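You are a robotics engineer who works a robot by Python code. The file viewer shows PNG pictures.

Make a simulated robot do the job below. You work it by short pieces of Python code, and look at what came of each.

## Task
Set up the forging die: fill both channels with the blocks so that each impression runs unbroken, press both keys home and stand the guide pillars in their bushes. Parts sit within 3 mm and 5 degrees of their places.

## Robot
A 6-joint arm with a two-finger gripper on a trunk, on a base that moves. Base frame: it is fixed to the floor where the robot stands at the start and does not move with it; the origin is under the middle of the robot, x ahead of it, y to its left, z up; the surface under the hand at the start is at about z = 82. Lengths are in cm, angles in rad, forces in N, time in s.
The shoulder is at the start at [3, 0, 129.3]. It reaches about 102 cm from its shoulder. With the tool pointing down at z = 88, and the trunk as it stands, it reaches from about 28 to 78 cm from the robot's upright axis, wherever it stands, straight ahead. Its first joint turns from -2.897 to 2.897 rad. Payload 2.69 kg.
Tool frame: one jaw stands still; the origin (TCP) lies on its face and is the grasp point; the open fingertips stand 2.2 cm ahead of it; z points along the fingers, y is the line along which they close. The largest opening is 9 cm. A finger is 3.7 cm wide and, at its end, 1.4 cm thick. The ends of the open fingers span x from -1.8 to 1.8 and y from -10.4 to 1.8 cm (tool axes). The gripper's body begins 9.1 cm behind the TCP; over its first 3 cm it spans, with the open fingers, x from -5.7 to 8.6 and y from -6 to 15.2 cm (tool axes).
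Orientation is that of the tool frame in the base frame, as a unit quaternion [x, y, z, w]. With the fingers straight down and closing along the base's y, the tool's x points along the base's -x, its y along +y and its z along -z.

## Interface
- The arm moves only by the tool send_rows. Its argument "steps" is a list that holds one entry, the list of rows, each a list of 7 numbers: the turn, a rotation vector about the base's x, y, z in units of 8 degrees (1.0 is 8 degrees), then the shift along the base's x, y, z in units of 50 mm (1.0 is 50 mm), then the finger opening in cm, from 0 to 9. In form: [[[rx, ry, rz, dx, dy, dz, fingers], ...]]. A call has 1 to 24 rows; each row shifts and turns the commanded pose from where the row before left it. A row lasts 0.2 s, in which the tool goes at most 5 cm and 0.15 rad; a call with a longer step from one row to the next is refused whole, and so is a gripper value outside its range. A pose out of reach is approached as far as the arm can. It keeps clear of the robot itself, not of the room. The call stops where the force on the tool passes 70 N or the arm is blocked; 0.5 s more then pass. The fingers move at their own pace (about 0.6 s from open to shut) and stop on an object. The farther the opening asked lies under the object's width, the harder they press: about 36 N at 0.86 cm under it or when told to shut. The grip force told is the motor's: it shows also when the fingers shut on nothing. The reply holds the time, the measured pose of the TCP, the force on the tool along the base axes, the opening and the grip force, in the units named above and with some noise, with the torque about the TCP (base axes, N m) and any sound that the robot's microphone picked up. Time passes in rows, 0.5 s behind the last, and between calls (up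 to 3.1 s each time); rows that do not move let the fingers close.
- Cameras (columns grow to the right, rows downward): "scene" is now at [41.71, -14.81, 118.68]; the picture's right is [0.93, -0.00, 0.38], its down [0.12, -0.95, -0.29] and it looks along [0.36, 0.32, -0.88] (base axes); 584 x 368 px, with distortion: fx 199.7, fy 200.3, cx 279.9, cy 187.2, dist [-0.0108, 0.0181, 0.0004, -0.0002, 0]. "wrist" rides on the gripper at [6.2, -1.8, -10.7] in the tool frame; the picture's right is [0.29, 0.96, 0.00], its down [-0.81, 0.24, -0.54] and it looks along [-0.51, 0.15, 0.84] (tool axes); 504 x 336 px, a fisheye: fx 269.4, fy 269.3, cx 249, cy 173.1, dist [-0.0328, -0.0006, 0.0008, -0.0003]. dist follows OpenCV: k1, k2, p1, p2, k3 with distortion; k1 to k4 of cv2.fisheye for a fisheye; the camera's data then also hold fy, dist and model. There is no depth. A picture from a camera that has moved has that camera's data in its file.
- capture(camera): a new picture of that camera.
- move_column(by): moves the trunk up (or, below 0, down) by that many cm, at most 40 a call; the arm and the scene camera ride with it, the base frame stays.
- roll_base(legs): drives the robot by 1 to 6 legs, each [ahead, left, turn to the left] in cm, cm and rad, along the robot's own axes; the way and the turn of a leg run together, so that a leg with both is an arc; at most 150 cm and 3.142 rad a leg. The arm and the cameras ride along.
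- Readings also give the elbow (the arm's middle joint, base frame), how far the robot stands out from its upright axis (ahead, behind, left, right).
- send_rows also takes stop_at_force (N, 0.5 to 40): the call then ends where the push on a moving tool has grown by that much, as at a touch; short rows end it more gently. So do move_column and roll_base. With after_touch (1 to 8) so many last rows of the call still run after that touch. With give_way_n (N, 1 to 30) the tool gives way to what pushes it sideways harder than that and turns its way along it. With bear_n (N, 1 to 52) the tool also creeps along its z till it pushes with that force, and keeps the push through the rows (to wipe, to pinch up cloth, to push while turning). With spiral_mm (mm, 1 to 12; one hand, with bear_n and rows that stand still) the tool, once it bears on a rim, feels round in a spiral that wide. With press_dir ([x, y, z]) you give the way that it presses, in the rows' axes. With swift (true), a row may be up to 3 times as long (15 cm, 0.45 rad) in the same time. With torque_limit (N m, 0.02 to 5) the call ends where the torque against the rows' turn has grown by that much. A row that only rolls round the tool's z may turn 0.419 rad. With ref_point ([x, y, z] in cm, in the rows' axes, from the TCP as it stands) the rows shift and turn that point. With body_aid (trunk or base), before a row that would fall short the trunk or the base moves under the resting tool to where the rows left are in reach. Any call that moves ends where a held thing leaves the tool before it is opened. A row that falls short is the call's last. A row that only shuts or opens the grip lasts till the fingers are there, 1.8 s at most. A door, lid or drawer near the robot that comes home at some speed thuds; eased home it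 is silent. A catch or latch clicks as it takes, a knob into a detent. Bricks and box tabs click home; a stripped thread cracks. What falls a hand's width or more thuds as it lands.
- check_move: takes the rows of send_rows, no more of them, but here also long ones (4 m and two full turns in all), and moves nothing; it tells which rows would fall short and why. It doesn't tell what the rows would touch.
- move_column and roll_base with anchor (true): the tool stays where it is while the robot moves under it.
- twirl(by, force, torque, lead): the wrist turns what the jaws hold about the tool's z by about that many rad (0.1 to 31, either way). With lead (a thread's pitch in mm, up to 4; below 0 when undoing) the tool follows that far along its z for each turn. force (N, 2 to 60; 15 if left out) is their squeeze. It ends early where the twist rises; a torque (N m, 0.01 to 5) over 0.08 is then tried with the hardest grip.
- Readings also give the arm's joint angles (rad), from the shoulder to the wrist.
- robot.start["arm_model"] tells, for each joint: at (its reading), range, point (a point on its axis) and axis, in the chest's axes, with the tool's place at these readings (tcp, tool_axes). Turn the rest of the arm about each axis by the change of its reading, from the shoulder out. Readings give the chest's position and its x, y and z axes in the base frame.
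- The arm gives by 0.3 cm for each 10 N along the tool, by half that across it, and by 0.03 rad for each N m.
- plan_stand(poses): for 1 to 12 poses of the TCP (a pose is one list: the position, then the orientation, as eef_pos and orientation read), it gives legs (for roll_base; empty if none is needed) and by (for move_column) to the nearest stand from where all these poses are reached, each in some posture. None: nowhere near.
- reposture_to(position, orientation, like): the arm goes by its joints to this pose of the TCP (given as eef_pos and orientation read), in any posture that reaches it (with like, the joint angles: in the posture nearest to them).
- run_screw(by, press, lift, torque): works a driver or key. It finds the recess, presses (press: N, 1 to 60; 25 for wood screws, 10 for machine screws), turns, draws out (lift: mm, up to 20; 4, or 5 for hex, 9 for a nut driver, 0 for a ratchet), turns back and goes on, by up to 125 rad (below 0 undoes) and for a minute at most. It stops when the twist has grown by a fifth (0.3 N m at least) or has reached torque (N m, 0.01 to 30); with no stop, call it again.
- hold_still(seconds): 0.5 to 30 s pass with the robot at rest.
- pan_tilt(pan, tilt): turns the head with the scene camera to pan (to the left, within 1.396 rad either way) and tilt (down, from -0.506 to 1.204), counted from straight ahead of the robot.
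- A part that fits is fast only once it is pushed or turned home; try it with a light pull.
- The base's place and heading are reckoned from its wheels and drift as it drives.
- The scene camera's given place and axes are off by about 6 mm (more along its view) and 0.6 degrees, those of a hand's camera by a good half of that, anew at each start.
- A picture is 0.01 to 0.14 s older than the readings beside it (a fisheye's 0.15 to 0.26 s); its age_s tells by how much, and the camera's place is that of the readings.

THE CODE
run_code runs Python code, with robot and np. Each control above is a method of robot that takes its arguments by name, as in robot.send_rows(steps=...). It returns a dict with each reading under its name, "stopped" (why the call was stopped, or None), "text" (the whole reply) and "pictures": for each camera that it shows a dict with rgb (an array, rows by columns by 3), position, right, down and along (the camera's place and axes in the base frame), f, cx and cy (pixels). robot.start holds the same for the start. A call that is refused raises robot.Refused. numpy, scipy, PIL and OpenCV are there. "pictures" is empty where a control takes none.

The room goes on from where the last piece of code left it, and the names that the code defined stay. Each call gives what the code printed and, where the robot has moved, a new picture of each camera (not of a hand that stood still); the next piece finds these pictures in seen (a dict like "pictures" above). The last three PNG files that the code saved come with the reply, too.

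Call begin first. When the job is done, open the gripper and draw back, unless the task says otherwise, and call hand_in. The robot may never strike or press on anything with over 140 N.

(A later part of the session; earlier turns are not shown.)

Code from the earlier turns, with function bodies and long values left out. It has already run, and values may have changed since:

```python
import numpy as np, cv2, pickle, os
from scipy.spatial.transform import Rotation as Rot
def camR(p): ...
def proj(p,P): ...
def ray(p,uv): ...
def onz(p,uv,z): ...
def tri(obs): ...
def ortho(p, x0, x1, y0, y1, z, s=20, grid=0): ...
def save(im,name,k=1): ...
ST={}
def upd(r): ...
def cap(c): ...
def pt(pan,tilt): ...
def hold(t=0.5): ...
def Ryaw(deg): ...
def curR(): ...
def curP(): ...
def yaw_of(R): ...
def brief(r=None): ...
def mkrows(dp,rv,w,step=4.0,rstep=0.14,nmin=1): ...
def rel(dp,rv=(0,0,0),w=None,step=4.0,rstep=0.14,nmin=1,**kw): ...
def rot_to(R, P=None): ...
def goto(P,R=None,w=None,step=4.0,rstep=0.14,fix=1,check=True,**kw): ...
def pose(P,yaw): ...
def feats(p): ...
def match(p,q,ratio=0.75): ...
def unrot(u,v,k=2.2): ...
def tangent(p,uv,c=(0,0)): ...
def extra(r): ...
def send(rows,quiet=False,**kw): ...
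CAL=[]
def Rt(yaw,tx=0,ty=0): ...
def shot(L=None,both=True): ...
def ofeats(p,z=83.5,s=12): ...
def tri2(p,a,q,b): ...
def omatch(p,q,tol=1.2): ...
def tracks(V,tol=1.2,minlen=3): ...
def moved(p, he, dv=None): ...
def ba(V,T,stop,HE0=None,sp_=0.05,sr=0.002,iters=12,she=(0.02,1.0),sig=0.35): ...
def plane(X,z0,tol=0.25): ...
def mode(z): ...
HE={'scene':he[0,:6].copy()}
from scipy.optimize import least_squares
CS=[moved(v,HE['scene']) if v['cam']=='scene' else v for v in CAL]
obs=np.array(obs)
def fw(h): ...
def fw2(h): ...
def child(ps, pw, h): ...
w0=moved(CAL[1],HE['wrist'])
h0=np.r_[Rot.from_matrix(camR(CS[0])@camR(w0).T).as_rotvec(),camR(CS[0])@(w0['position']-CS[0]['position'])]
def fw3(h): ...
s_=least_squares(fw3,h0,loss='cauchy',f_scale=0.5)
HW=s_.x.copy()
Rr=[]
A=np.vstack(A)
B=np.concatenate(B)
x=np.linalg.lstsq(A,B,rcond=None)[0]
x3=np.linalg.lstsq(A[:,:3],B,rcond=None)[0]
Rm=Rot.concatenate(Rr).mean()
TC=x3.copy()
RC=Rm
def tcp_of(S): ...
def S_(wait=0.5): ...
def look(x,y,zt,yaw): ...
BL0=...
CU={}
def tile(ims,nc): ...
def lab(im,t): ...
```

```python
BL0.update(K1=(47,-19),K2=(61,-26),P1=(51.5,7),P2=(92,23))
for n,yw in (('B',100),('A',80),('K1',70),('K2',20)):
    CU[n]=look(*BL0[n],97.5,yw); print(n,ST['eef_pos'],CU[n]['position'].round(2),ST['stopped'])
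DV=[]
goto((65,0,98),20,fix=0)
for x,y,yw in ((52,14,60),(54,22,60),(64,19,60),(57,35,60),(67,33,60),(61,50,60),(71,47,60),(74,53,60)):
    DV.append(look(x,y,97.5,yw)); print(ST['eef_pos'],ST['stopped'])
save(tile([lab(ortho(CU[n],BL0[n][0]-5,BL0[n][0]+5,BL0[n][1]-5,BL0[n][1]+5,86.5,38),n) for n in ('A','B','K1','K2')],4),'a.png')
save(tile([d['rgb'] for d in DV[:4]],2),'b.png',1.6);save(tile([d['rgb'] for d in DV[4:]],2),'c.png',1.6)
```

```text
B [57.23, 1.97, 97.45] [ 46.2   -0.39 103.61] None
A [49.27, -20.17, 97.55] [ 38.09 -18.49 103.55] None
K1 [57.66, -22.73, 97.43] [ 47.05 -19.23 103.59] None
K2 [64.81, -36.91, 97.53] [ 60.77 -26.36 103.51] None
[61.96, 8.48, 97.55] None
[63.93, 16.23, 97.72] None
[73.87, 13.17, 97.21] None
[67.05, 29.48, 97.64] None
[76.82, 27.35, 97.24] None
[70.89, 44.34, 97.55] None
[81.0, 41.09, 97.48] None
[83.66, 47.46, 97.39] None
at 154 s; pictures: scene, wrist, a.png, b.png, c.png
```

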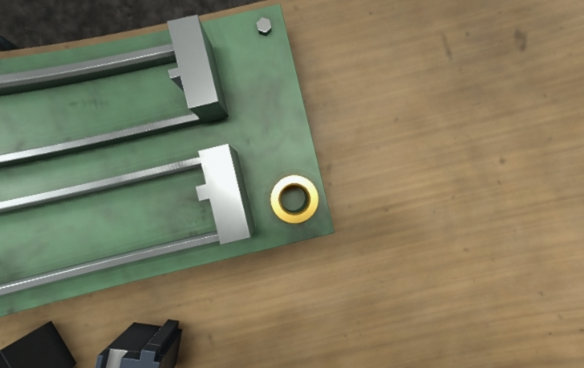

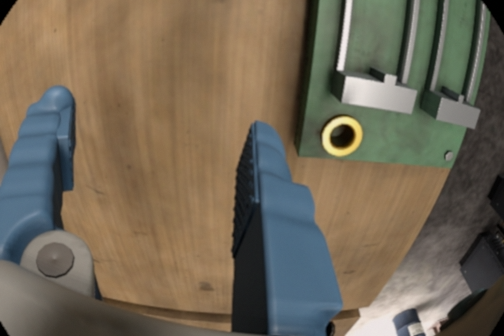

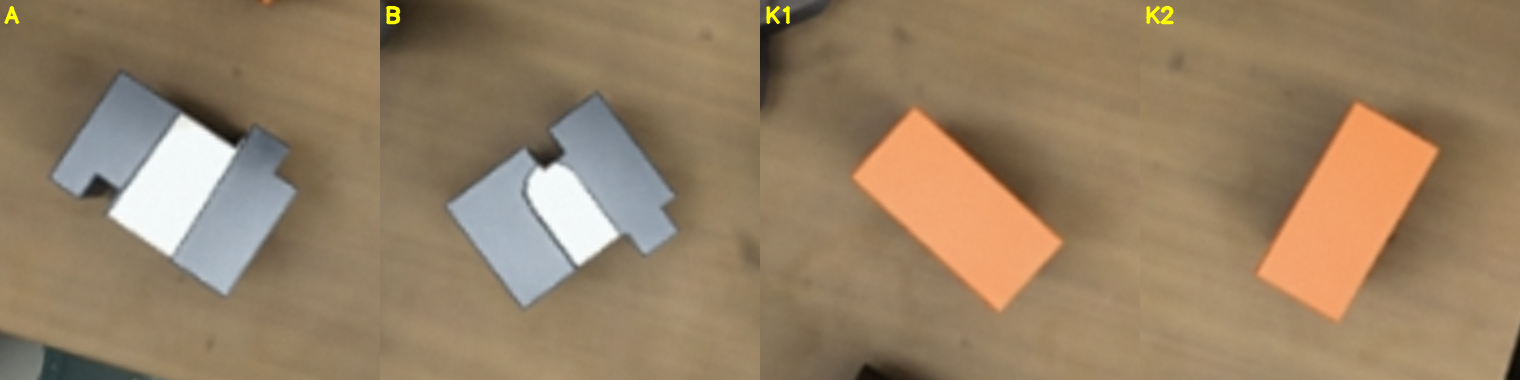

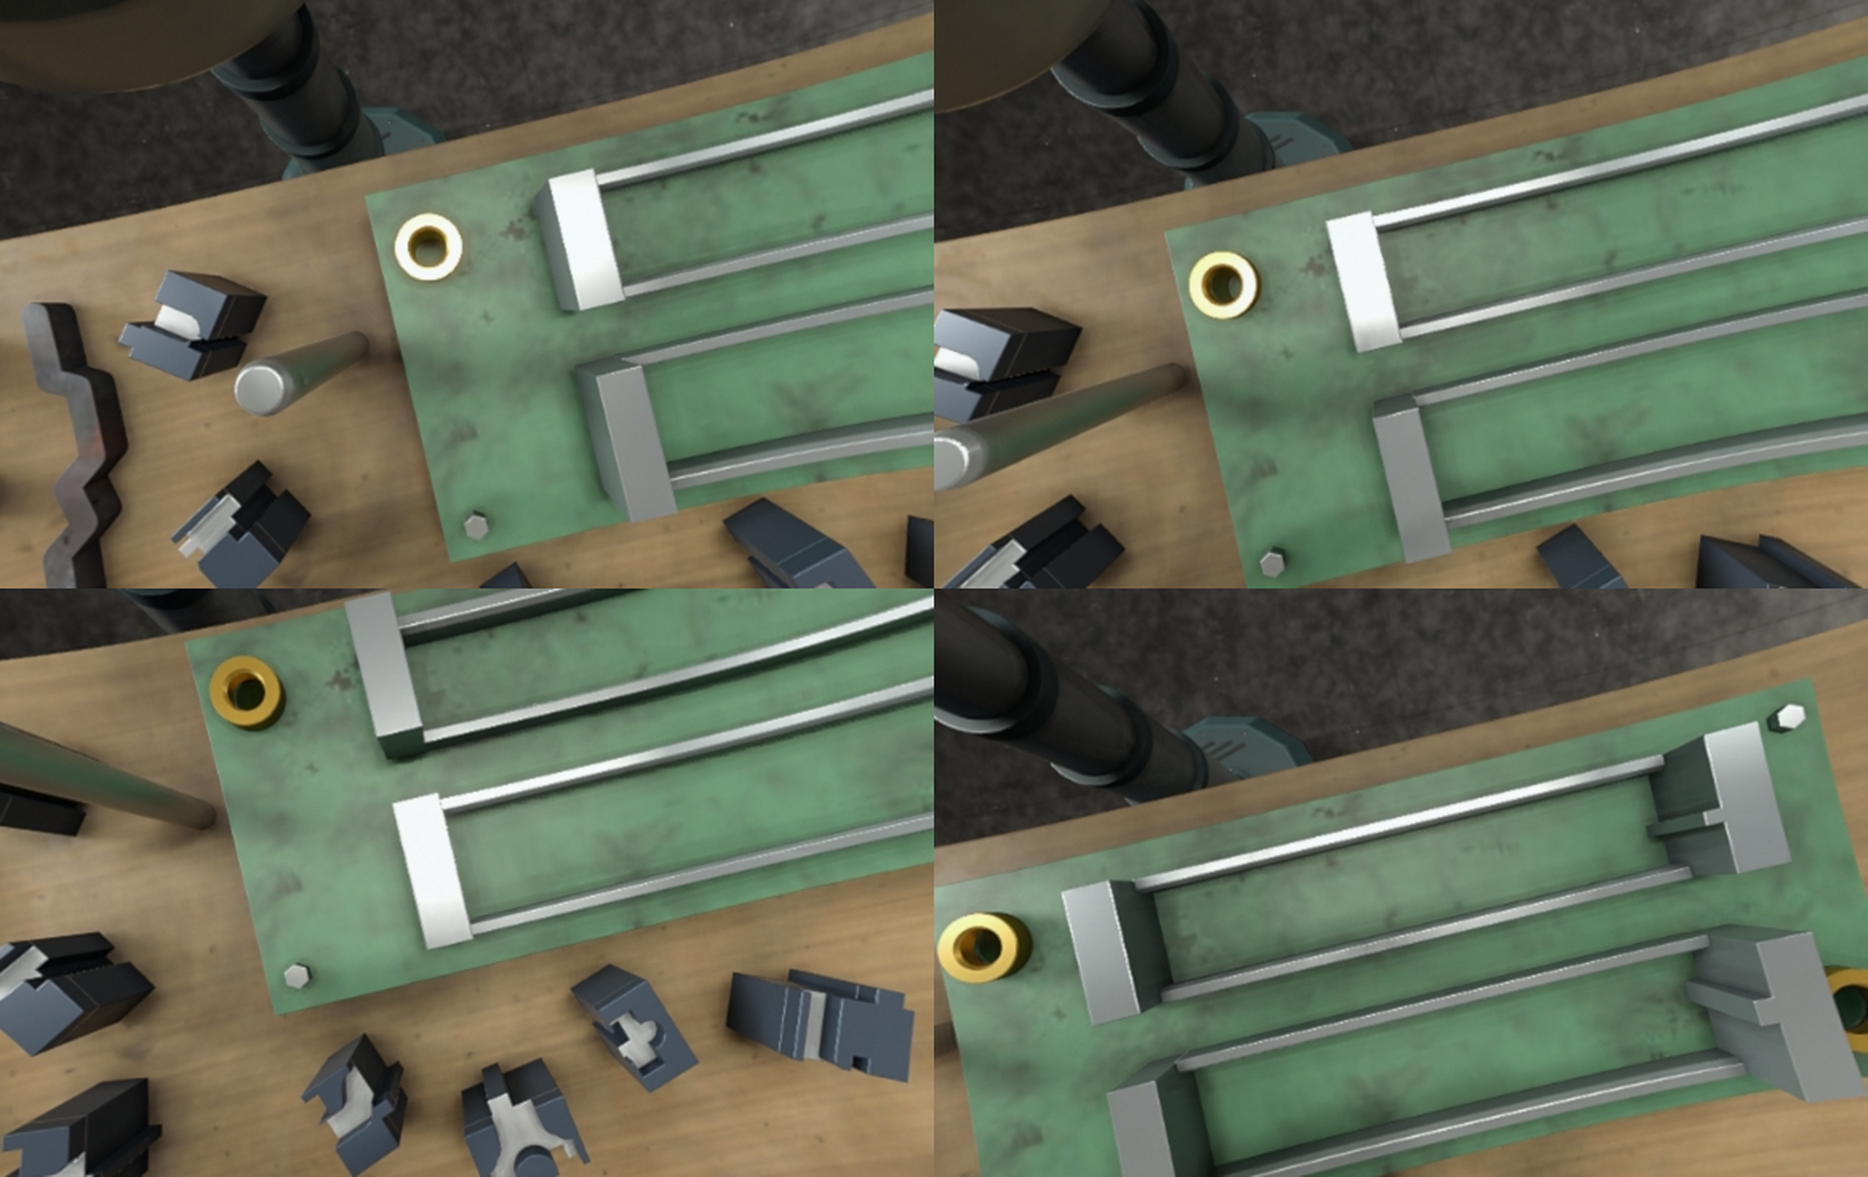

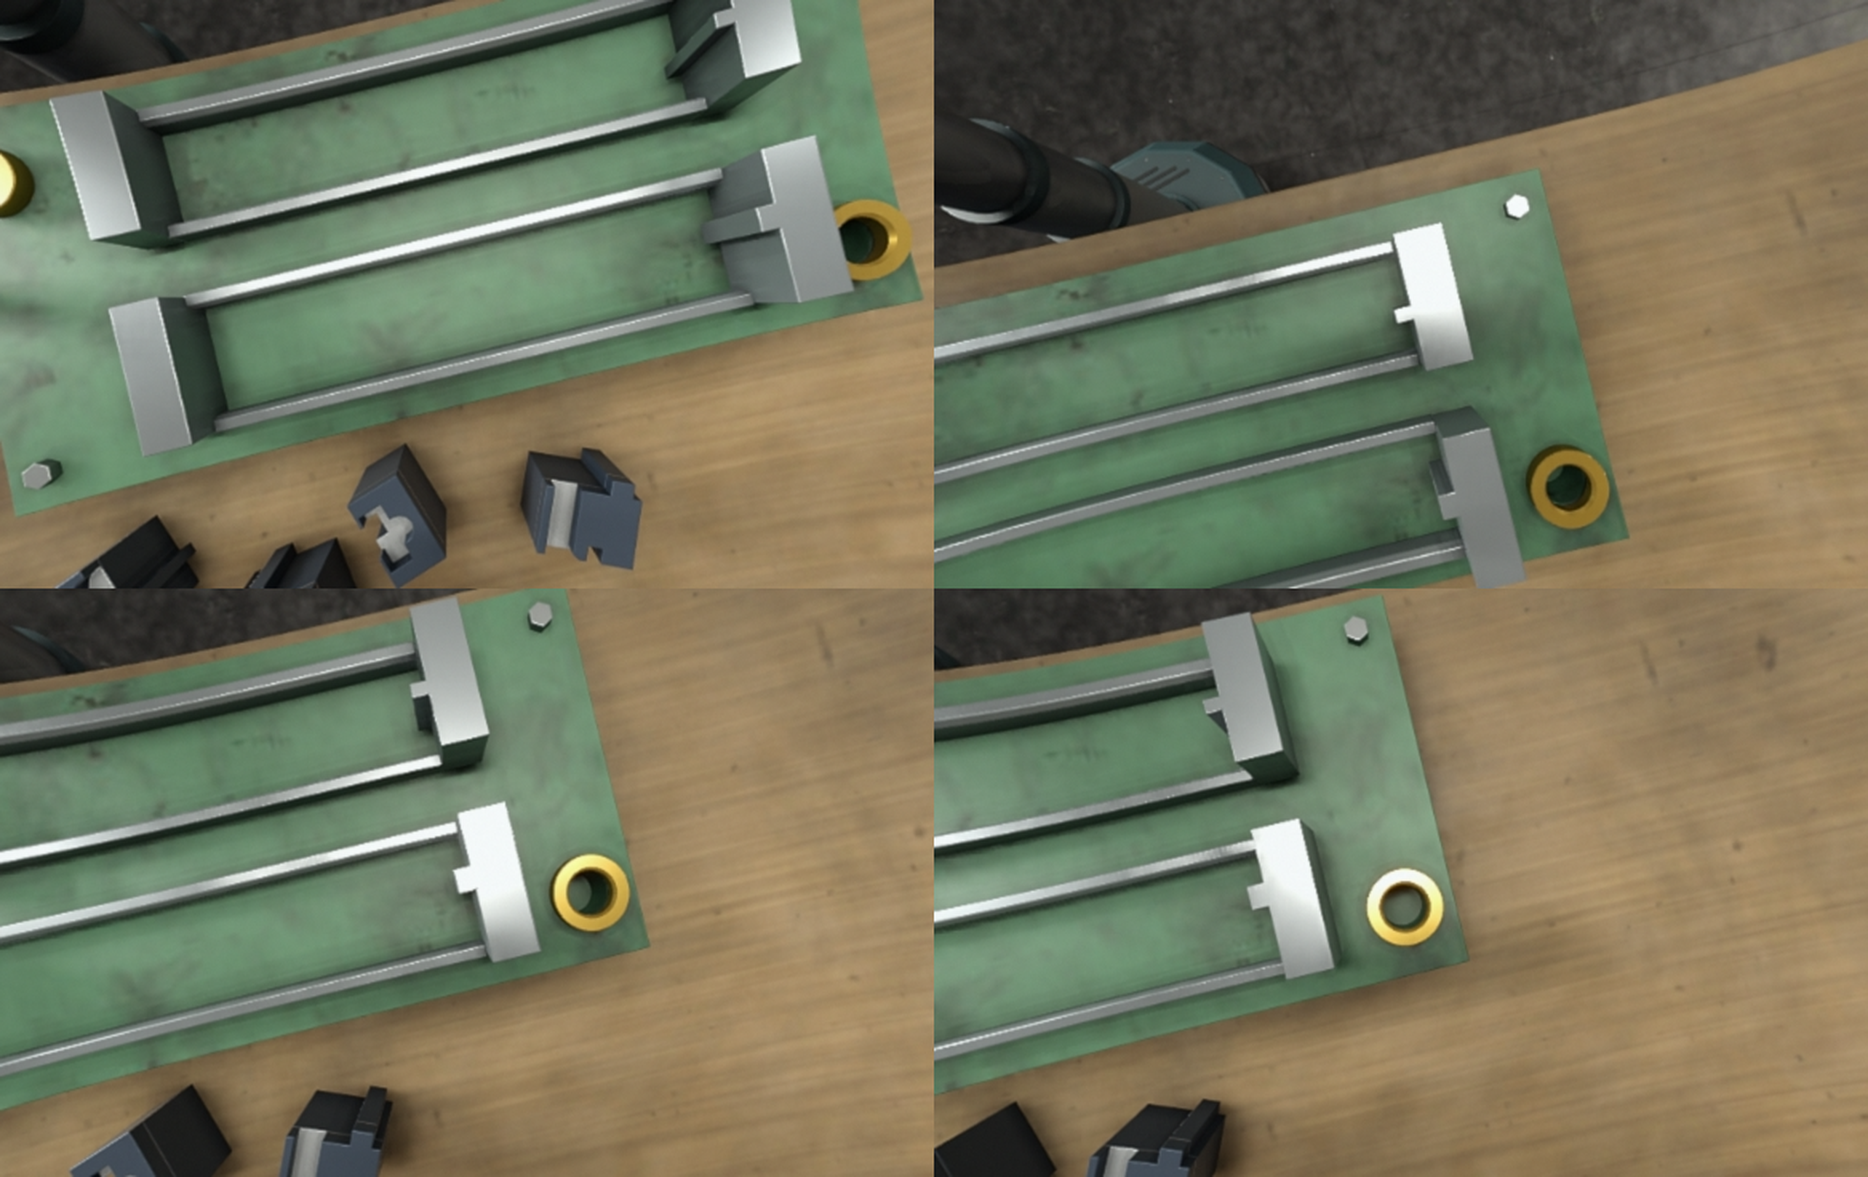

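```python
lib4=r'''
from scipy.optimize import least_squares
from scipy.ndimage import map_coordinates, gaussian_filter
def orthoF(p,o,ang,a0,a1,b0,b1,z,s=30,grid=0):
    # frame at o turned by ang (deg): a along its x (picture up), b along its y (picture left)
    c,sn=np.cos(np.radians(ang)),np.sin(np.radians(ang))
    As=a1-(np.arange(int(round((a1-a0)*s)))+.5)/s; Bs=b1-(np.arange(int(round((b1-b0)*s)))+.5)/s
    A,B=np.meshgrid(As,Bs,indexing='ij')
    uv=proj(p,np.stack([o[0]+c*A-sn*B,o[1]+sn*A+c*B,np.full_like(A,z)],-1)).astype(np.float32)
    im=cv2.remap(p['rgb'],uv[...,0],uv[...,1],cv2.INTER_CUBIC)
    if grid:
        for x in np.arange(np.ceil(a0/grid)*grid,a1,grid):
            r=int((a1-x)*s)
            if 0<=r<im.shape[0]: im[r,::4]=(0,255,255); cv2.putText(im,'%g'%x,(2,r-2),0,0.4,(255,255,0),1,cv2.LINE_AA)
        for y in np.arange(np.ceil(b0/grid)*grid,b1,grid):
            k=int((b1-y)*s)
            if 0<=k<im.shape[1]: im[::4,k]=(0,255,255); cv2.putText(im,'%g'%y,(k+2,12),0,0.4,(255,255,0),1,cv2.LINE_AA)
    return im
def toW(pose,L):
    L=np.asarray(L,float); c,s=np.cos(np.radians(pose[2])),np.sin(np.radians(pose[2])); W=L.copy()
    W[...,0]=pose[0]+c*L[...,0]-s*L[...,1]; W[...,1]=pose[1]+s*L[...,0]+c*L[...,1]; return W
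def toL(pose,W):
    W=np.asarray(W,float); c,s=np.cos(np.radians(pose[2])),np.sin(np.radians(pose[2])); L=W.copy()
    dx=W[...,0]-pose[0]; dy=W[...,1]-pose[1]; L[...,0]=c*dx+s*dy; L[...,1]=-s*dx+c*dy; return L
def fimg(p):
    if 'fi' not in p: p['fi']=p['rgb'].astype(np.float32)
    return p['fi']
def edge_search(p,uv,n,rng):
    ts=np.arange(-rng-1,rng+1.01,0.25); Q=(uv[:,None,:]+n[:,None,:]*ts[None,:,None]).astype(np.float32)
    t=np.stack([-n[:,1],n[:,0]],-1)[:,None,:].astype(np.float32)
    I=sum(cv2.remap(fimg(p),(Q+k*t)[...,0].astype(np.float32),(Q+k*t)[...,1].astype(np.float32),cv2.INTER_CUBIC) for k in(-1,0,1))/3
    g=np.linalg.norm(I[:,4:]-I[:,:-4],axis=-1); tt=ts[2:-2]
    sc=g*np.exp(-0.5*(tt/(rng*0.9))**2); sc[:,1:-1]*=(g[:,1:-1]>=g[:,2:])&(g[:,1:-1]>=g[:,:-2]); sc[:,0]=sc[:,-1]=0
    k=np.clip(sc.argmax(1),1,len(tt)-2); i=np.arange(len(k)); a,b,c=g[i,k-1],g[i,k],g[i,k+1]
    off=tt[k]+0.25*np.clip(0.5*(a-c)/np.minimum(a-2*b+c,-1e-6),-1,1)
    return off,b*(sc.max(1)>0)
def fitedges(model,x0,V,free=None,rngs=(5,3,2,1.5,1.5),dens=0.2,gmin=8,prior=None,vis=None):
    # model(x) -> array (n,2,3) of segments
    x=np.array(x0,float); x0=x.copy(); free=list(range(len(x))) if free is None else list(free)
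    S=model(x); ii=[];tt=[]
    for i,sg in enumerate(S):
        m=max(2,int(np.linalg.norm(sg[1]-sg[0])/dens)); ii+=[i]*m; tt+=list((np.arange(m)+.5)/m)
    ii=np.array(ii); tt=np.array(tt)[:,None]
    def pts(x):
        S=model(x); return S[ii,0]*(1-tt)+S[ii,1]*tt,(S[:,1]-S[:,0])[ii]
    for rng in rngs:
        P,D=pts(x); O=[]
        for p in V:
            uv=proj(p,P); t=proj(p,P+D*1e-3)-uv; t/=np.linalg.norm(t,axis=1,keepdims=True)+1e-12; n=np.stack([-t[:,1],t[:,0]],-1)
            h,w=p['rgb'].shape[:2]; ok=(uv[:,0]>6)&(uv[:,0]<w-7)&(uv[:,1]>6)&(uv[:,1]<h-7)&((P-p['position'])@p['along']>3)
            if vis is not None: ok&=vis(p,P,ii)
            if not ok.any(): continue
            k=np.where(ok)[0]; off,g=edge_search(p,uv[k],n[k],rng); m=g>gmin
            O.append((p,k[m],uv[k[m]]+n[k[m]]*off[m,None],n[k[m]],np.minimum(g[m]/25,1)))
        def f(y):
            z=x.copy(); z[free]=y; P,_=pts(z)
            r=[((proj(p,P[k])-q)*n).sum(1)*w for p,k,q,n,w in O]
            if prior is not None: r.append(((z-x0)/np.array(prior))[free]*0.3)
            return np.concatenate(r)
        s=least_squares(f,x[free],loss='cauchy',f_scale=max(0.3,rng/5)); x[free]=s.x
    return x,float(np.median(np.abs(s.fun))),len(s.fun)
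def overlay(p,S,k=4,pad=25,col=(255,0,0)):
    S=np.asarray(S); T=np.linspace(0,1,8)[None,:,None]; uv=proj(p,S[:,:1]*(1-T)+S[:,1:]*T)
    h,w=p['rgb'].shape[:2]; f=uv.reshape(-1,2)
    x0,y0=np.maximum(f.min(0)-pad,0).astype(int); x1=int(min(f[:,0].max()+pad,w)); y1=int(min(f[:,1].max()+pad,h))
    im=cv2.resize(p['rgb'][y0:y1,x0:x1],None,fx=k,fy=k,interpolation=cv2.INTER_CUBIC)
    for l in uv: cv2.polylines(im,[np.round((((l-[x0,y0])+.5)*k-.5)*16).astype(np.int32)],False,col,1,cv2.LINE_AA,4)
    return im
def poly(pts,z,closed=True,shrink=0.12):
    P=np.array([(a,b,z) for a,b in pts],float); Q=np.roll(P,-1,0)
    if not closed: P,Q=P[:-1],Q[:-1]
    d=Q-P; d/=np.linalg.norm(d,axis=1,keepdims=True)+1e-9
    return np.stack([P+shrink*d,Q-shrink*d],1)
def fit_to(im,w,h):
    o=np.zeros((h,w,3),np.uint8); k=min(w/im.shape[1],h/im.shape[0]); im=cv2.resize(im,(int(im.shape[1]*k),int(im.shape[0]*k)),interpolation=cv2.INTER_AREA if k<1 else cv2.INTER_CUBIC); o[:im.shape[0],:im.shape[1]]=im; return o
'''
open('lib4.py','w').write(lib4); exec(lib4)
k=1.6
print('key stop near',tri([(DV[0],(551/k,178/k)),(DV[1],((1327-934)/k,222/k)),(DV[3],((1062-934)/k,(891-589)/k)),(DV[4],(50/k,100/k))]))
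print('tongue stop near',tri([(DV[3],((1758-934)/k,(722-589)/k)),(DV[5],((1442-934)/k,223/k)),(DV[7],((1250-934)/k,(613-589)/k))]))
print('plate corner',tri([(DV[0],(366/k,197/k)),(DV[1],((1165-934)/k,232/k)),(DV[2],(186/k,(643-589)/k))]))
print('plate corner far',tri([(DV[3],((1813-934)/k,(679-589)/k)),(DV[5],((1540-934)/k,170/k)),(DV[7],((1383-934)/k,(596-589)/k))]))
DIE=np.array([62.,33.,-16.4])
save(np.vstack([orthoF(DV[3],DIE,DIE[2],-12,2,-27,27,86,32,1),orthoF(DV[4],DIE,DIE[2],-2,12,-27,27,86,32,1)]),'a.png')
```

```text
key stop near (array([49.336 , 21.2707, 87.8233]), [0.5064135066013984, 0.46402317524093045, 0.6724857170612948, 0.6387464516019994])
tongue stop near (array([59.1753, 54.0048, 88.2889]), [0.16132314481665924, 0.20340495173626838, 0.1167959730114989])
plate corner (array([44.3212, 12.7169, 84.9639]), [0.3177398189199212, 0.24873857735966431, 0.1533590204324684])
plate corner far (array([59.0147, 61.4519, 84.9913]), [0.16065795795446172, 0.15680221623551702, 0.2690745072947627])
at 154 s; pictures: a.png
```

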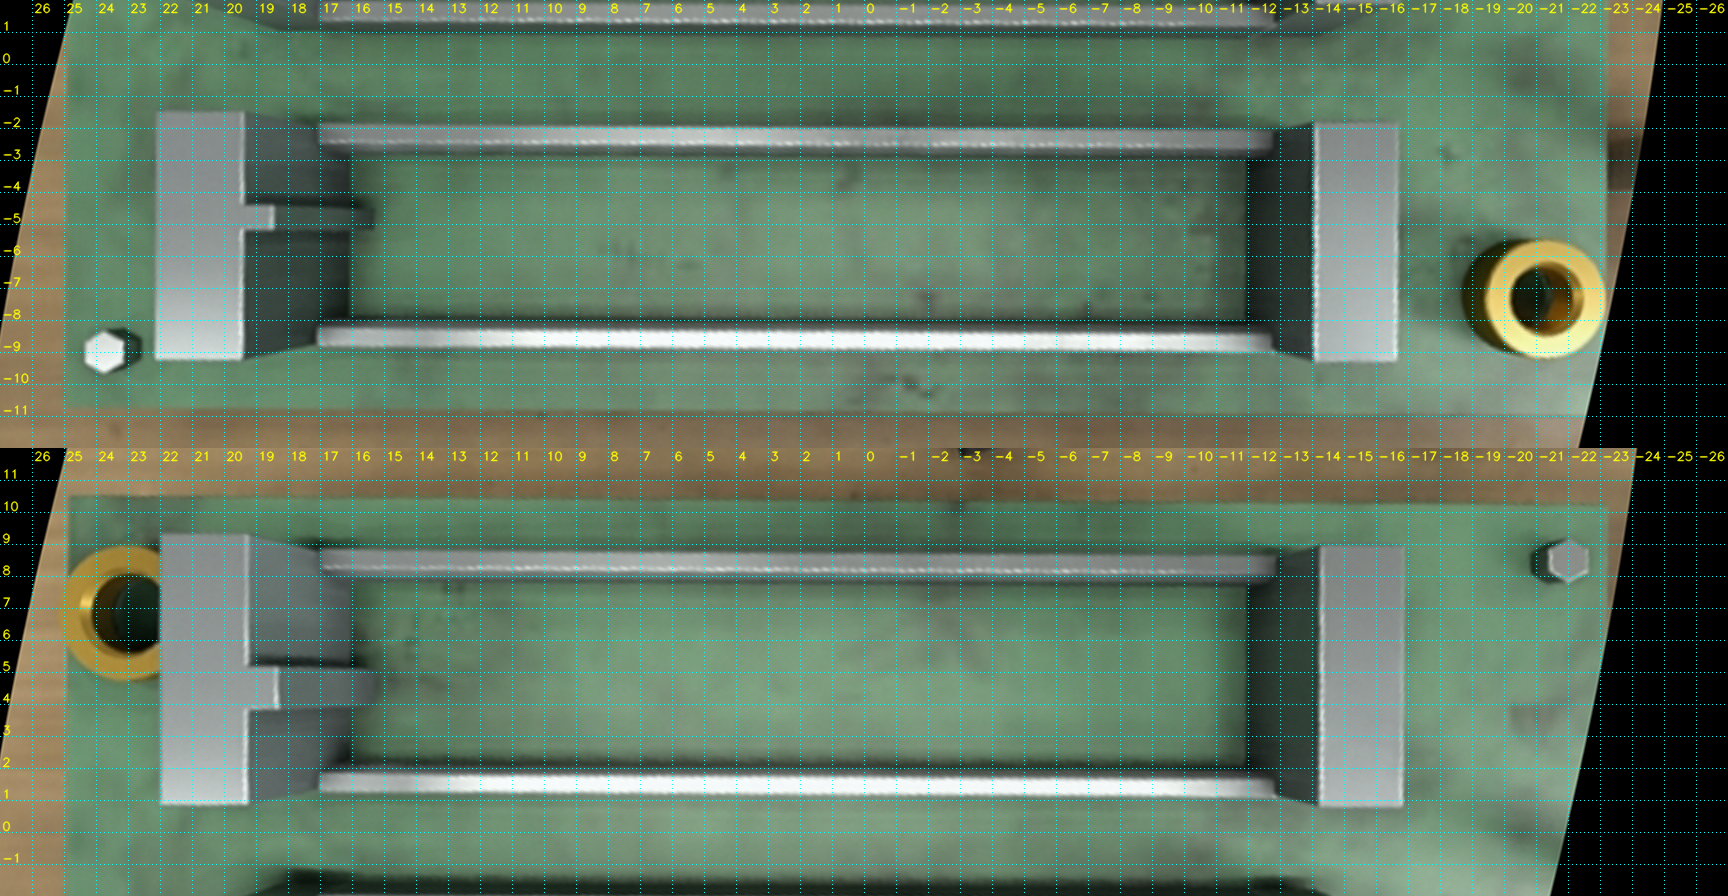

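```python
names='ang c hw b1 t1 z1 b0 t0 z0 tc tw tl ri ro zr'.split()
def chan_model(x):
    ang,c,hw,b1,t1,z1,b0,t0,z0,tc,tw,tl,ri,ro,zr=x
    S=[poly([(c-hw,b1),(c+tc-tw/2,b1),(c+tc-tw/2,b1-tl),(c+tc+tw/2,b1-tl),(c+tc+tw/2,b1),(c+hw,b1),(c+hw,b1+t1),(c-hw,b1+t1)],z1),
       poly([(c-hw,b0),(c+hw,b0),(c+hw,b0-t0),(c-hw,b0-t0)],z0)]
    for a in (c-ri,c+ri,c-ro,c+ro): S.append(np.array([[(a,-9,zr),(a,13,zr)]]))
    return toW((62,33,ang),np.concatenate(S))
CH={}
for n,x0 in (('near',[-16.75,-5.45,3.35,16.8,2.4,88.3,-12.6,2.4,87.8,0.55,0.65,0.8,2.85,3.45,86.2]),('far',[-16.75,4.95,3.65,16.8,2.4,88.3,-12.6,2.4,87.8,-0.45,1.15,0.8,3.1,3.7,86.2])):
    x,med,N=fitedges(chan_model,x0,DV,rngs=(4,3,2,1.5,1.5)); CH[n]=x
    print(n,dict(zip(names,x.round(3).tolist())),med,N)
S=np.concatenate([chan_model(CH['near']),chan_model(CH['far'])])
save(overlay(DV[4],S,3),'a.png'); save(overlay(DV[6],S,4),'b.png'); save(overlay(DV[1],S,4),'c.png')
```

```text
near {'ang': -16.733, 'c': -5.465, 'hw': 3.372, 'b1': 16.893, 't1': 2.377, 'z1': 88.278, 'b0': -12.65, 't0': 2.334, 'z0': 87.776, 'tc': 0.516, 'tw': 0.679, 'tl': 0.814, 'ri': 2.876, 'ro': 3.435, 'zr': 86.131} 0.1634465461580369 3615
far {'ang': -16.735, 'c': 4.932, 'hw': 3.676, 'b1': 16.898, 't1': 2.371, 'z1': 88.266, 'b0': -12.645, 't0': 2.336, 'z0': 87.785, 'tc': -0.483, 'tw': 1.18, 'tl': 0.823, 'ri': 3.15, 'ro': 3.744, 'zr': 86.161} 0.16997873855351203 3654
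at 154 s; pictures: a.png, b.png, c.png
```

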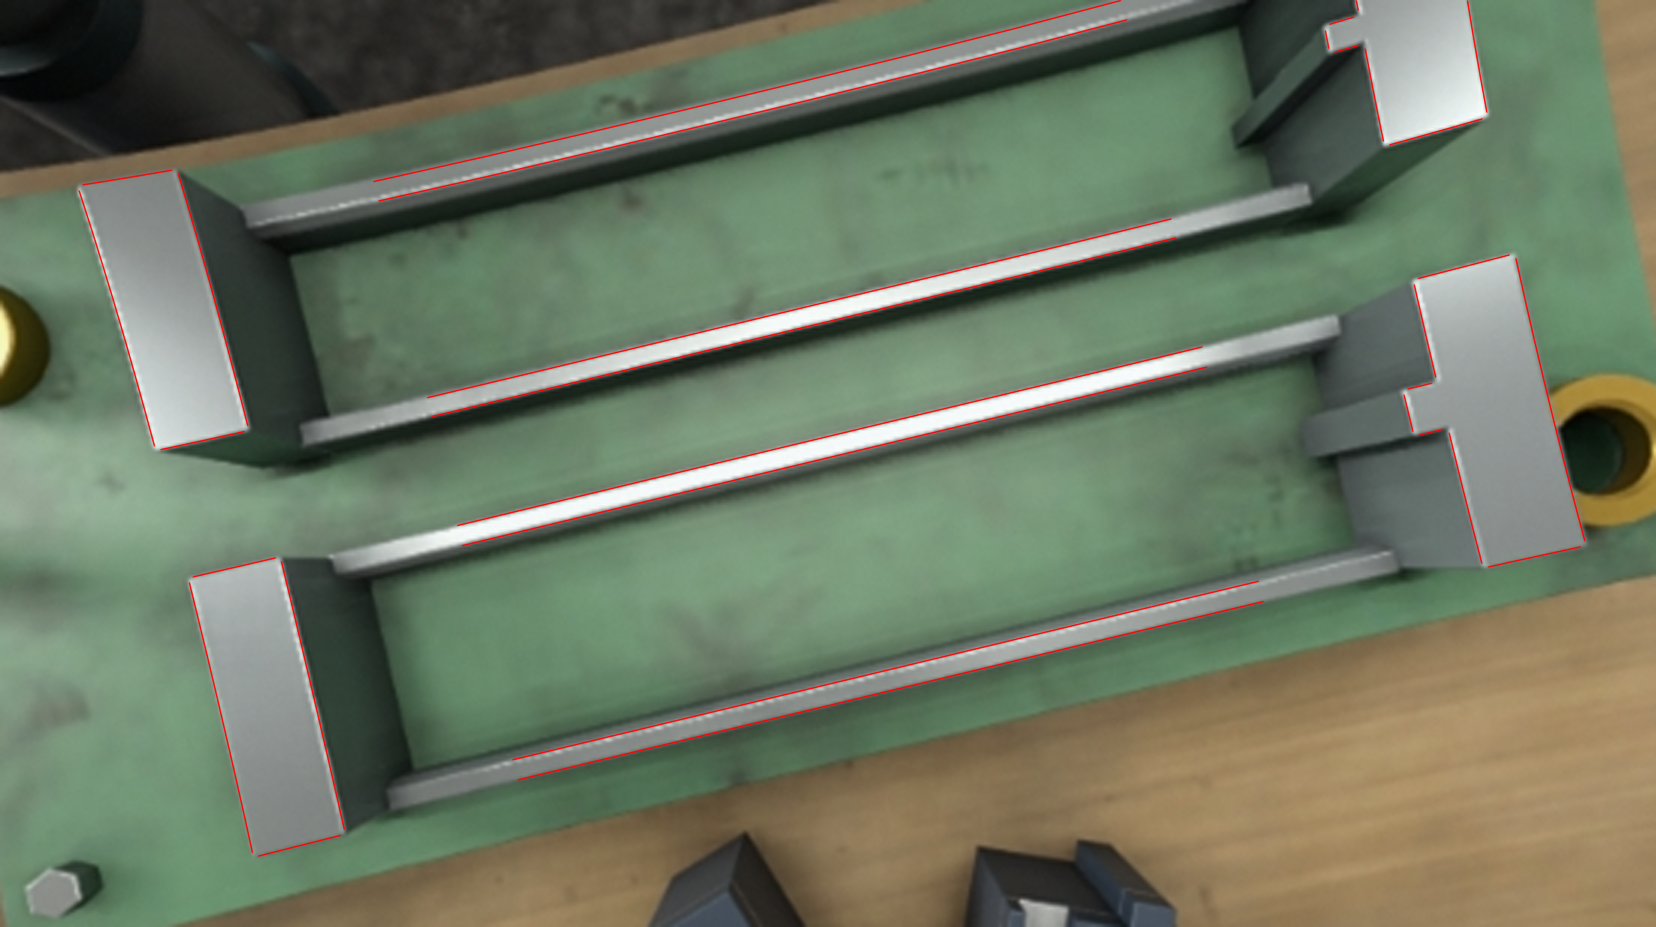

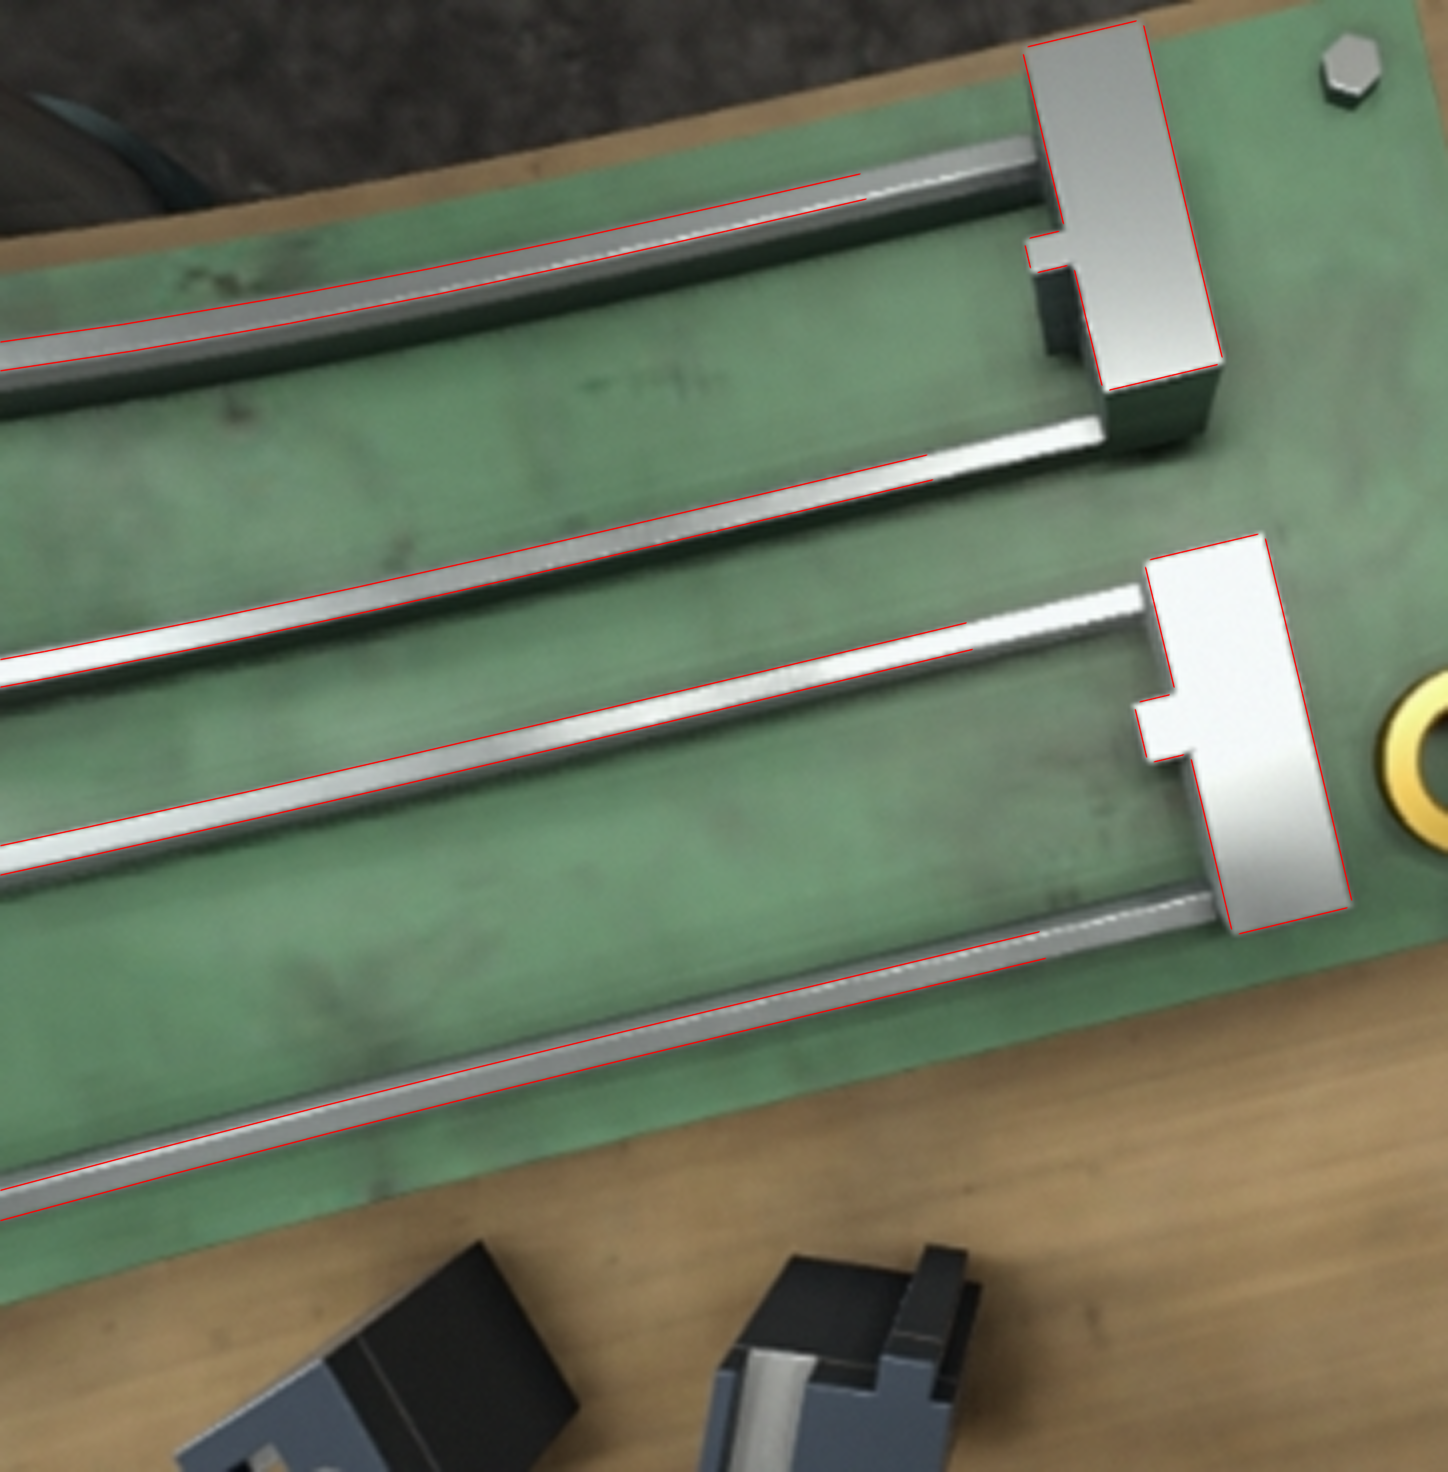

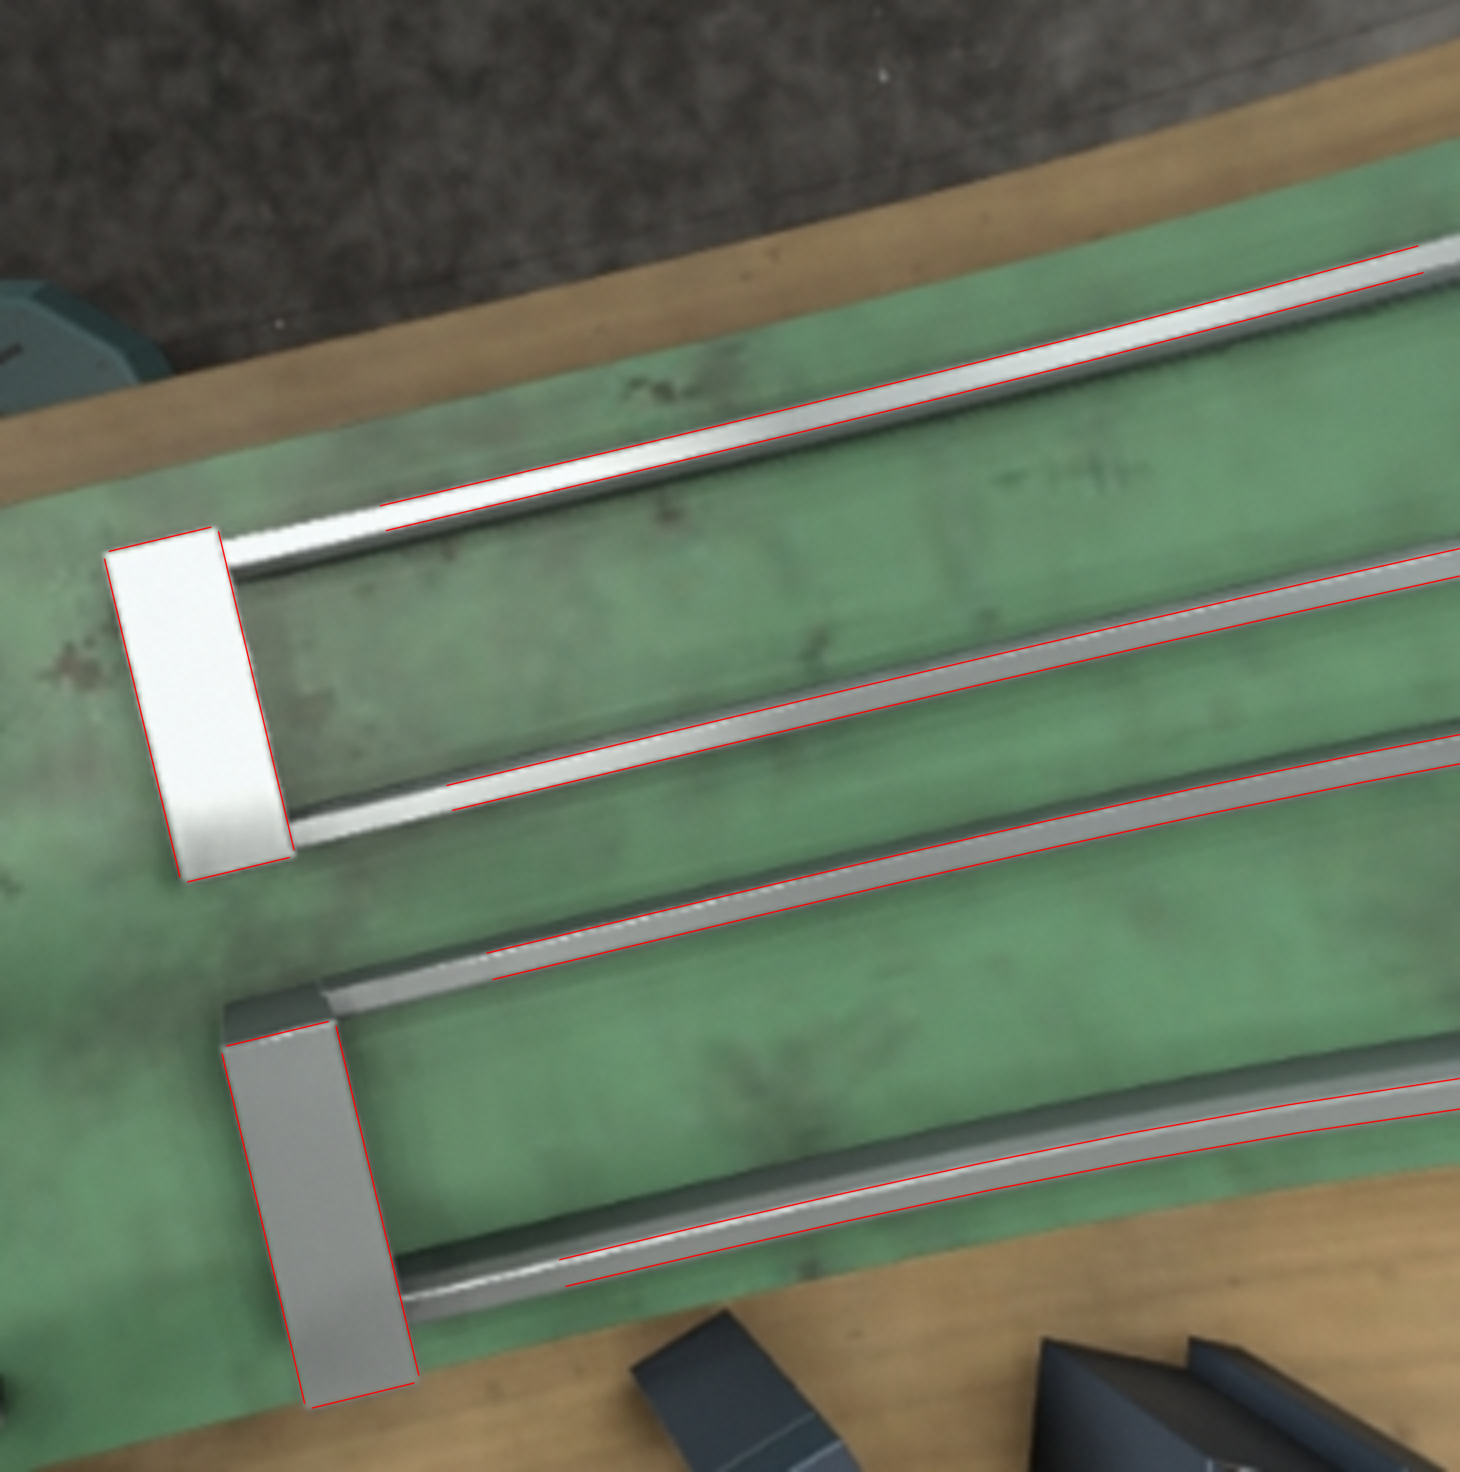

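```python
LB={
'C':((0,0),[(94,127),(137,309)],[(203,99),(247,281)],[(113,211),(127,255)],[(263,222),(269,246)]),
'D':((380,0),[(666,136),(571,325)],[(575,91),(481,277)],[(606,254),(583,299)],[(514,142),(504,164)]),
'E':((760,0),[(972,93),(984,282)],[(866,98),(877,288)],[(979,215),(983,267)],[(838,166),(839,190)]),
'F':((1140,0),[(1351,86),(1356,275)],[(1237,88),(1241,278)],[(1353,176),(1355,222)],None),
'G':((0,380),[(87,485),(296,513)],[(278,648),(69,619)],[(124,491),(152,495)],[(167,661),(208,667)]),
'H':((380,380),[(535,451),(681,572)],[(597,675),(451,554)],[(585,492),(606,510)],[(446,589),(480,616)]),
'I':((760,380),[(972,453),(1044,628)],[(855,502),(927,678)],[(981,479),(993,506)],[(863,600),(879,637)]),
'J':((1140,380),[(1288,433),(1206,627)],[(1396,477),(1315,673)],[(1251,525),(1231,571)],[(1365,625),(1355,648)]),
'K':((0,760),[(75,870),(245,788)],[(303,909),(132,992)],[(197,811),(221,800)],[(195,995),(233,977)]),
'L':((380,760),[(595,817),(637,1023)],[(473,843),(515,1049)],[(616,926),(623,956)],[(471,987),(479,1026)]),
'M':((760,760),[(980,824),(1005,1033)],[(846,839),(871,1048)],[(989,898),(992,926)],None),
'N':((1140,760),[(1302,852),(1236,1030)],[(1398,887),(1334,1066)],[(1257,972),(1241,1017)],[(1417,924),(1409,947)]),
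'O':((0,1140),[(188,1213),(283,1402)],[(90,1263),(184,1451)],[(200,1240),(221,1282)],[(114,1376),(125,1397)]),
'P':((380,1140),[(641,1235),(653,1445)],[(535,1241),(547,1452)],[(644,1335),(649,1384)],[(513,1390),(515,1414)]),
'A':((0,0),[(51,178),(227,297)],[(122,70),(297,189)],[(82,198),(107,213)],[(255,124),(290,147)]),
'B':((380,0),[(597,92),(447,205)],[(676,197),(524,309)],[(550,129),(526,148)],[(678,231),(645,256)])}
# block params: x y yaw W L ztop gc gw gd tc tw tl
def blk_outline(x):
    _,_,_,W,L,z,gc,gw,gd,tc,tw,tl=x[:12]
    p=[(-W/2,L/2),(gc-gw/2,L/2),(gc-gw/2,L/2-gd),(gc+gw/2,L/2-gd),(gc+gw/2,L/2),(W/2,L/2),(W/2,-L/2)]
    if tw>0.1: p+=[(tc+tw/2,-L/2),(tc+tw/2,-L/2-tl),(tc-tw/2,-L/2-tl),(tc-tw/2,-L/2)]
    return p+[(-W/2,-L/2)]
def blk_model(x): return toW(x,poly(blk_outline(x),x[5],shrink=0.1))
def side_model(x):
    W,L,z=x[3:6]; return toW(x,np.array([[(-W/2,-L/2+.15,z),(-W/2,L/2-.15,z)],[(W/2,-L/2+.15,z),(W/2,L/2-.15,z)],
      [(-W/2+.1,L/2,z),(-W/2+.7,L/2,z)],[(W/2-.1,L/2,z),(W/2-.7,L/2,z)],[(-W/2+.1,-L/2,z),(-W/2+.7,-L/2,z)],[(W/2-.1,-L/2,z),(W/2-.7,-L/2,z)]]))
B={}
for n,(o,g,t,gm,tm) in LB.items():
    f=lambda q:np.array([(BL0[n][0]+5-(v-o[1])/38,BL0[n][1]+5-(u-o[0])/38) for u,v in q])
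    g,t,gm=f(g),f(t),f(gm); c=(g.mean(0)+t.mean(0))/2; ey=g.mean(0)-t.mean(0); L=np.linalg.norm(ey); ey/=L; ex=np.array([ey[1],-ey[0]])
    W=np.linalg.norm(g[0]-g[1]); a=(gm-c)@ex
    if tm: b=(f(tm)-c)@ex; tt=[b.mean(),abs(b[0]-b[1]),0.75]
    else: tt=[0,0,0]
    B[n]=np.array([*c,np.degrees(np.arctan2(ex[1],ex[0])),W,L,86.5,a.mean(),abs(a[0]-a[1]),0.8,*tt])
CUV=list(CU.values())+DV
def near_views(x,maxang=42,V=None):
    return [p for p in (V or CUV) if np.degrees(np.arctan2(np.linalg.norm(p['position'][:2]-x[:2]),p['position'][2]-x[5]))<maxang]
print('corner heights',tri([(CU['C'],(254,187)),(DV[0],(196/1.6,566/1.6))]))
for n in sorted(B):
    V=near_views(B[n],40); best=None
    for z in (85.9,86.2,86.5,86.8,87.1):
        x0=B[n].copy(); k=(CU[n]['position'][2]-z)/(CU[n]['position'][2]-86.5); x0[5]=z; x0[3:5]*=k; x0[6:]*=k
        x,med,N=fitedges(side_model,x0,V,free=range(6),rngs=(2,1.5,1.5))
        if best is None or med<best[1]: best=(x,med,N)
    print(n,len(V),best[0][:6].round(2),round(best[1],3),best[2])
```

```text
corner heights (array([58.8576, -4.6307, 86.3744]), [15.897126585962438, 16.86644754079719])
A 2 [ 38.1  -18.33  55.77   0.97   0.58 100.57] 0.049 40
B 2 [ 45.72   0.24 -53.31   4.85   3.28  86.75] 0.086 42
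C 3 [57.67 -3.49 14.2   4.75  2.82 87.18] 0.091 52
D 2 [ 66.56  -7.08 153.28   5.31   2.6   87.11] 0.086 43
E 4 [  71.97    7.7  -176.32    5.1     2.88   85.91] 0.142 115
F 5 [  76.2    23.93 -178.28    5.1     3.1    85.93] 0.158 169
G 5 [ 78.09  15.19 -97.95   5.77   3.77  86.01] 0.216 197
H 2 [  81.17   33.07 -129.74    4.94    3.35   86.66] 0.066 58
I 5 [  86.1     8.02 -157.79    4.93    3.32   86.36] 0.092 77
J 4 [ 90.46  16.77 -23.38   5.79   3.27  86.  ] 0.167 141
K 3 [ 95.52   3.04 -64.76   4.73   3.5   87.23] 0.069 50
L 3 [  92.44   -7.59 -168.58    5.65    3.47   86.01] 0.124 114
M 4 [  96.39  -18.34 -173.32    5.83    3.77   85.98] 0.112 160
N 4 [ 92.71 -26.64 -20.03   5.2    2.87  86.  ] 0.096 142
O 4 [  84.87  -21.89 -154.21    5.42    2.85   86.94] 0.102 46
P 3 [  81.63  -30.71 -176.55    5.7     2.95   85.93] 0.148 96
at 154 s; pictures: none, as the robot has not moved
```

```python
B0={n:v.copy() for n,v in B.items()}; ims=[]
for n in sorted(B):
    x0=B0[n].copy(); o=CU[n]['position']; k=(o[2]-86)/(o[2]-86.5); x0[5]=86; x0[3:5]*=k; x0[6:]*=k; x0[:2]=o[:2]+(x0[:2]-o[:2])*k
    free=[0,1,2,3,4,6,7,8]+([9,10,11] if x0[10]>0.1 else [])
    x,med,N=fitedges(blk_model,x0,[CU[n]],free=free,rngs=(2,1.5,1.5),dens=0.08); B[n]=x
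    print(n,'pose',x[:3].round(2),'W %.2f L %.2f | groove c %.2f w %.2f d %.2f | tongue c %.2f w %.2f l %.2f'%(*x[3:5],*x[6:]),round(med,2))
    ims.append(lab(fit_to(overlay(CU[n],blk_model(x),4,12),380,380),n))
save(tile(ims,4),'a.png')
```

```text
Traceback (most recent call last):
  File "code28", line 6, in <module>
    x,med,N=fitedges(blk_model,x0,[CU[n]],free=free,rngs=(2,1.5,1.5),dens=0.08); B[n]=x
            ~~~~~~~~^^^^^^^^^^^^^^^^^^^^^^^^^^^^^^^^^^^^^^^^^^^^^^^^^^^^^^^^^^^
IndexError: index 8 is out of bounds for axis 0 with size 8
at 154 s; pictures: none, as the robot has not moved
```

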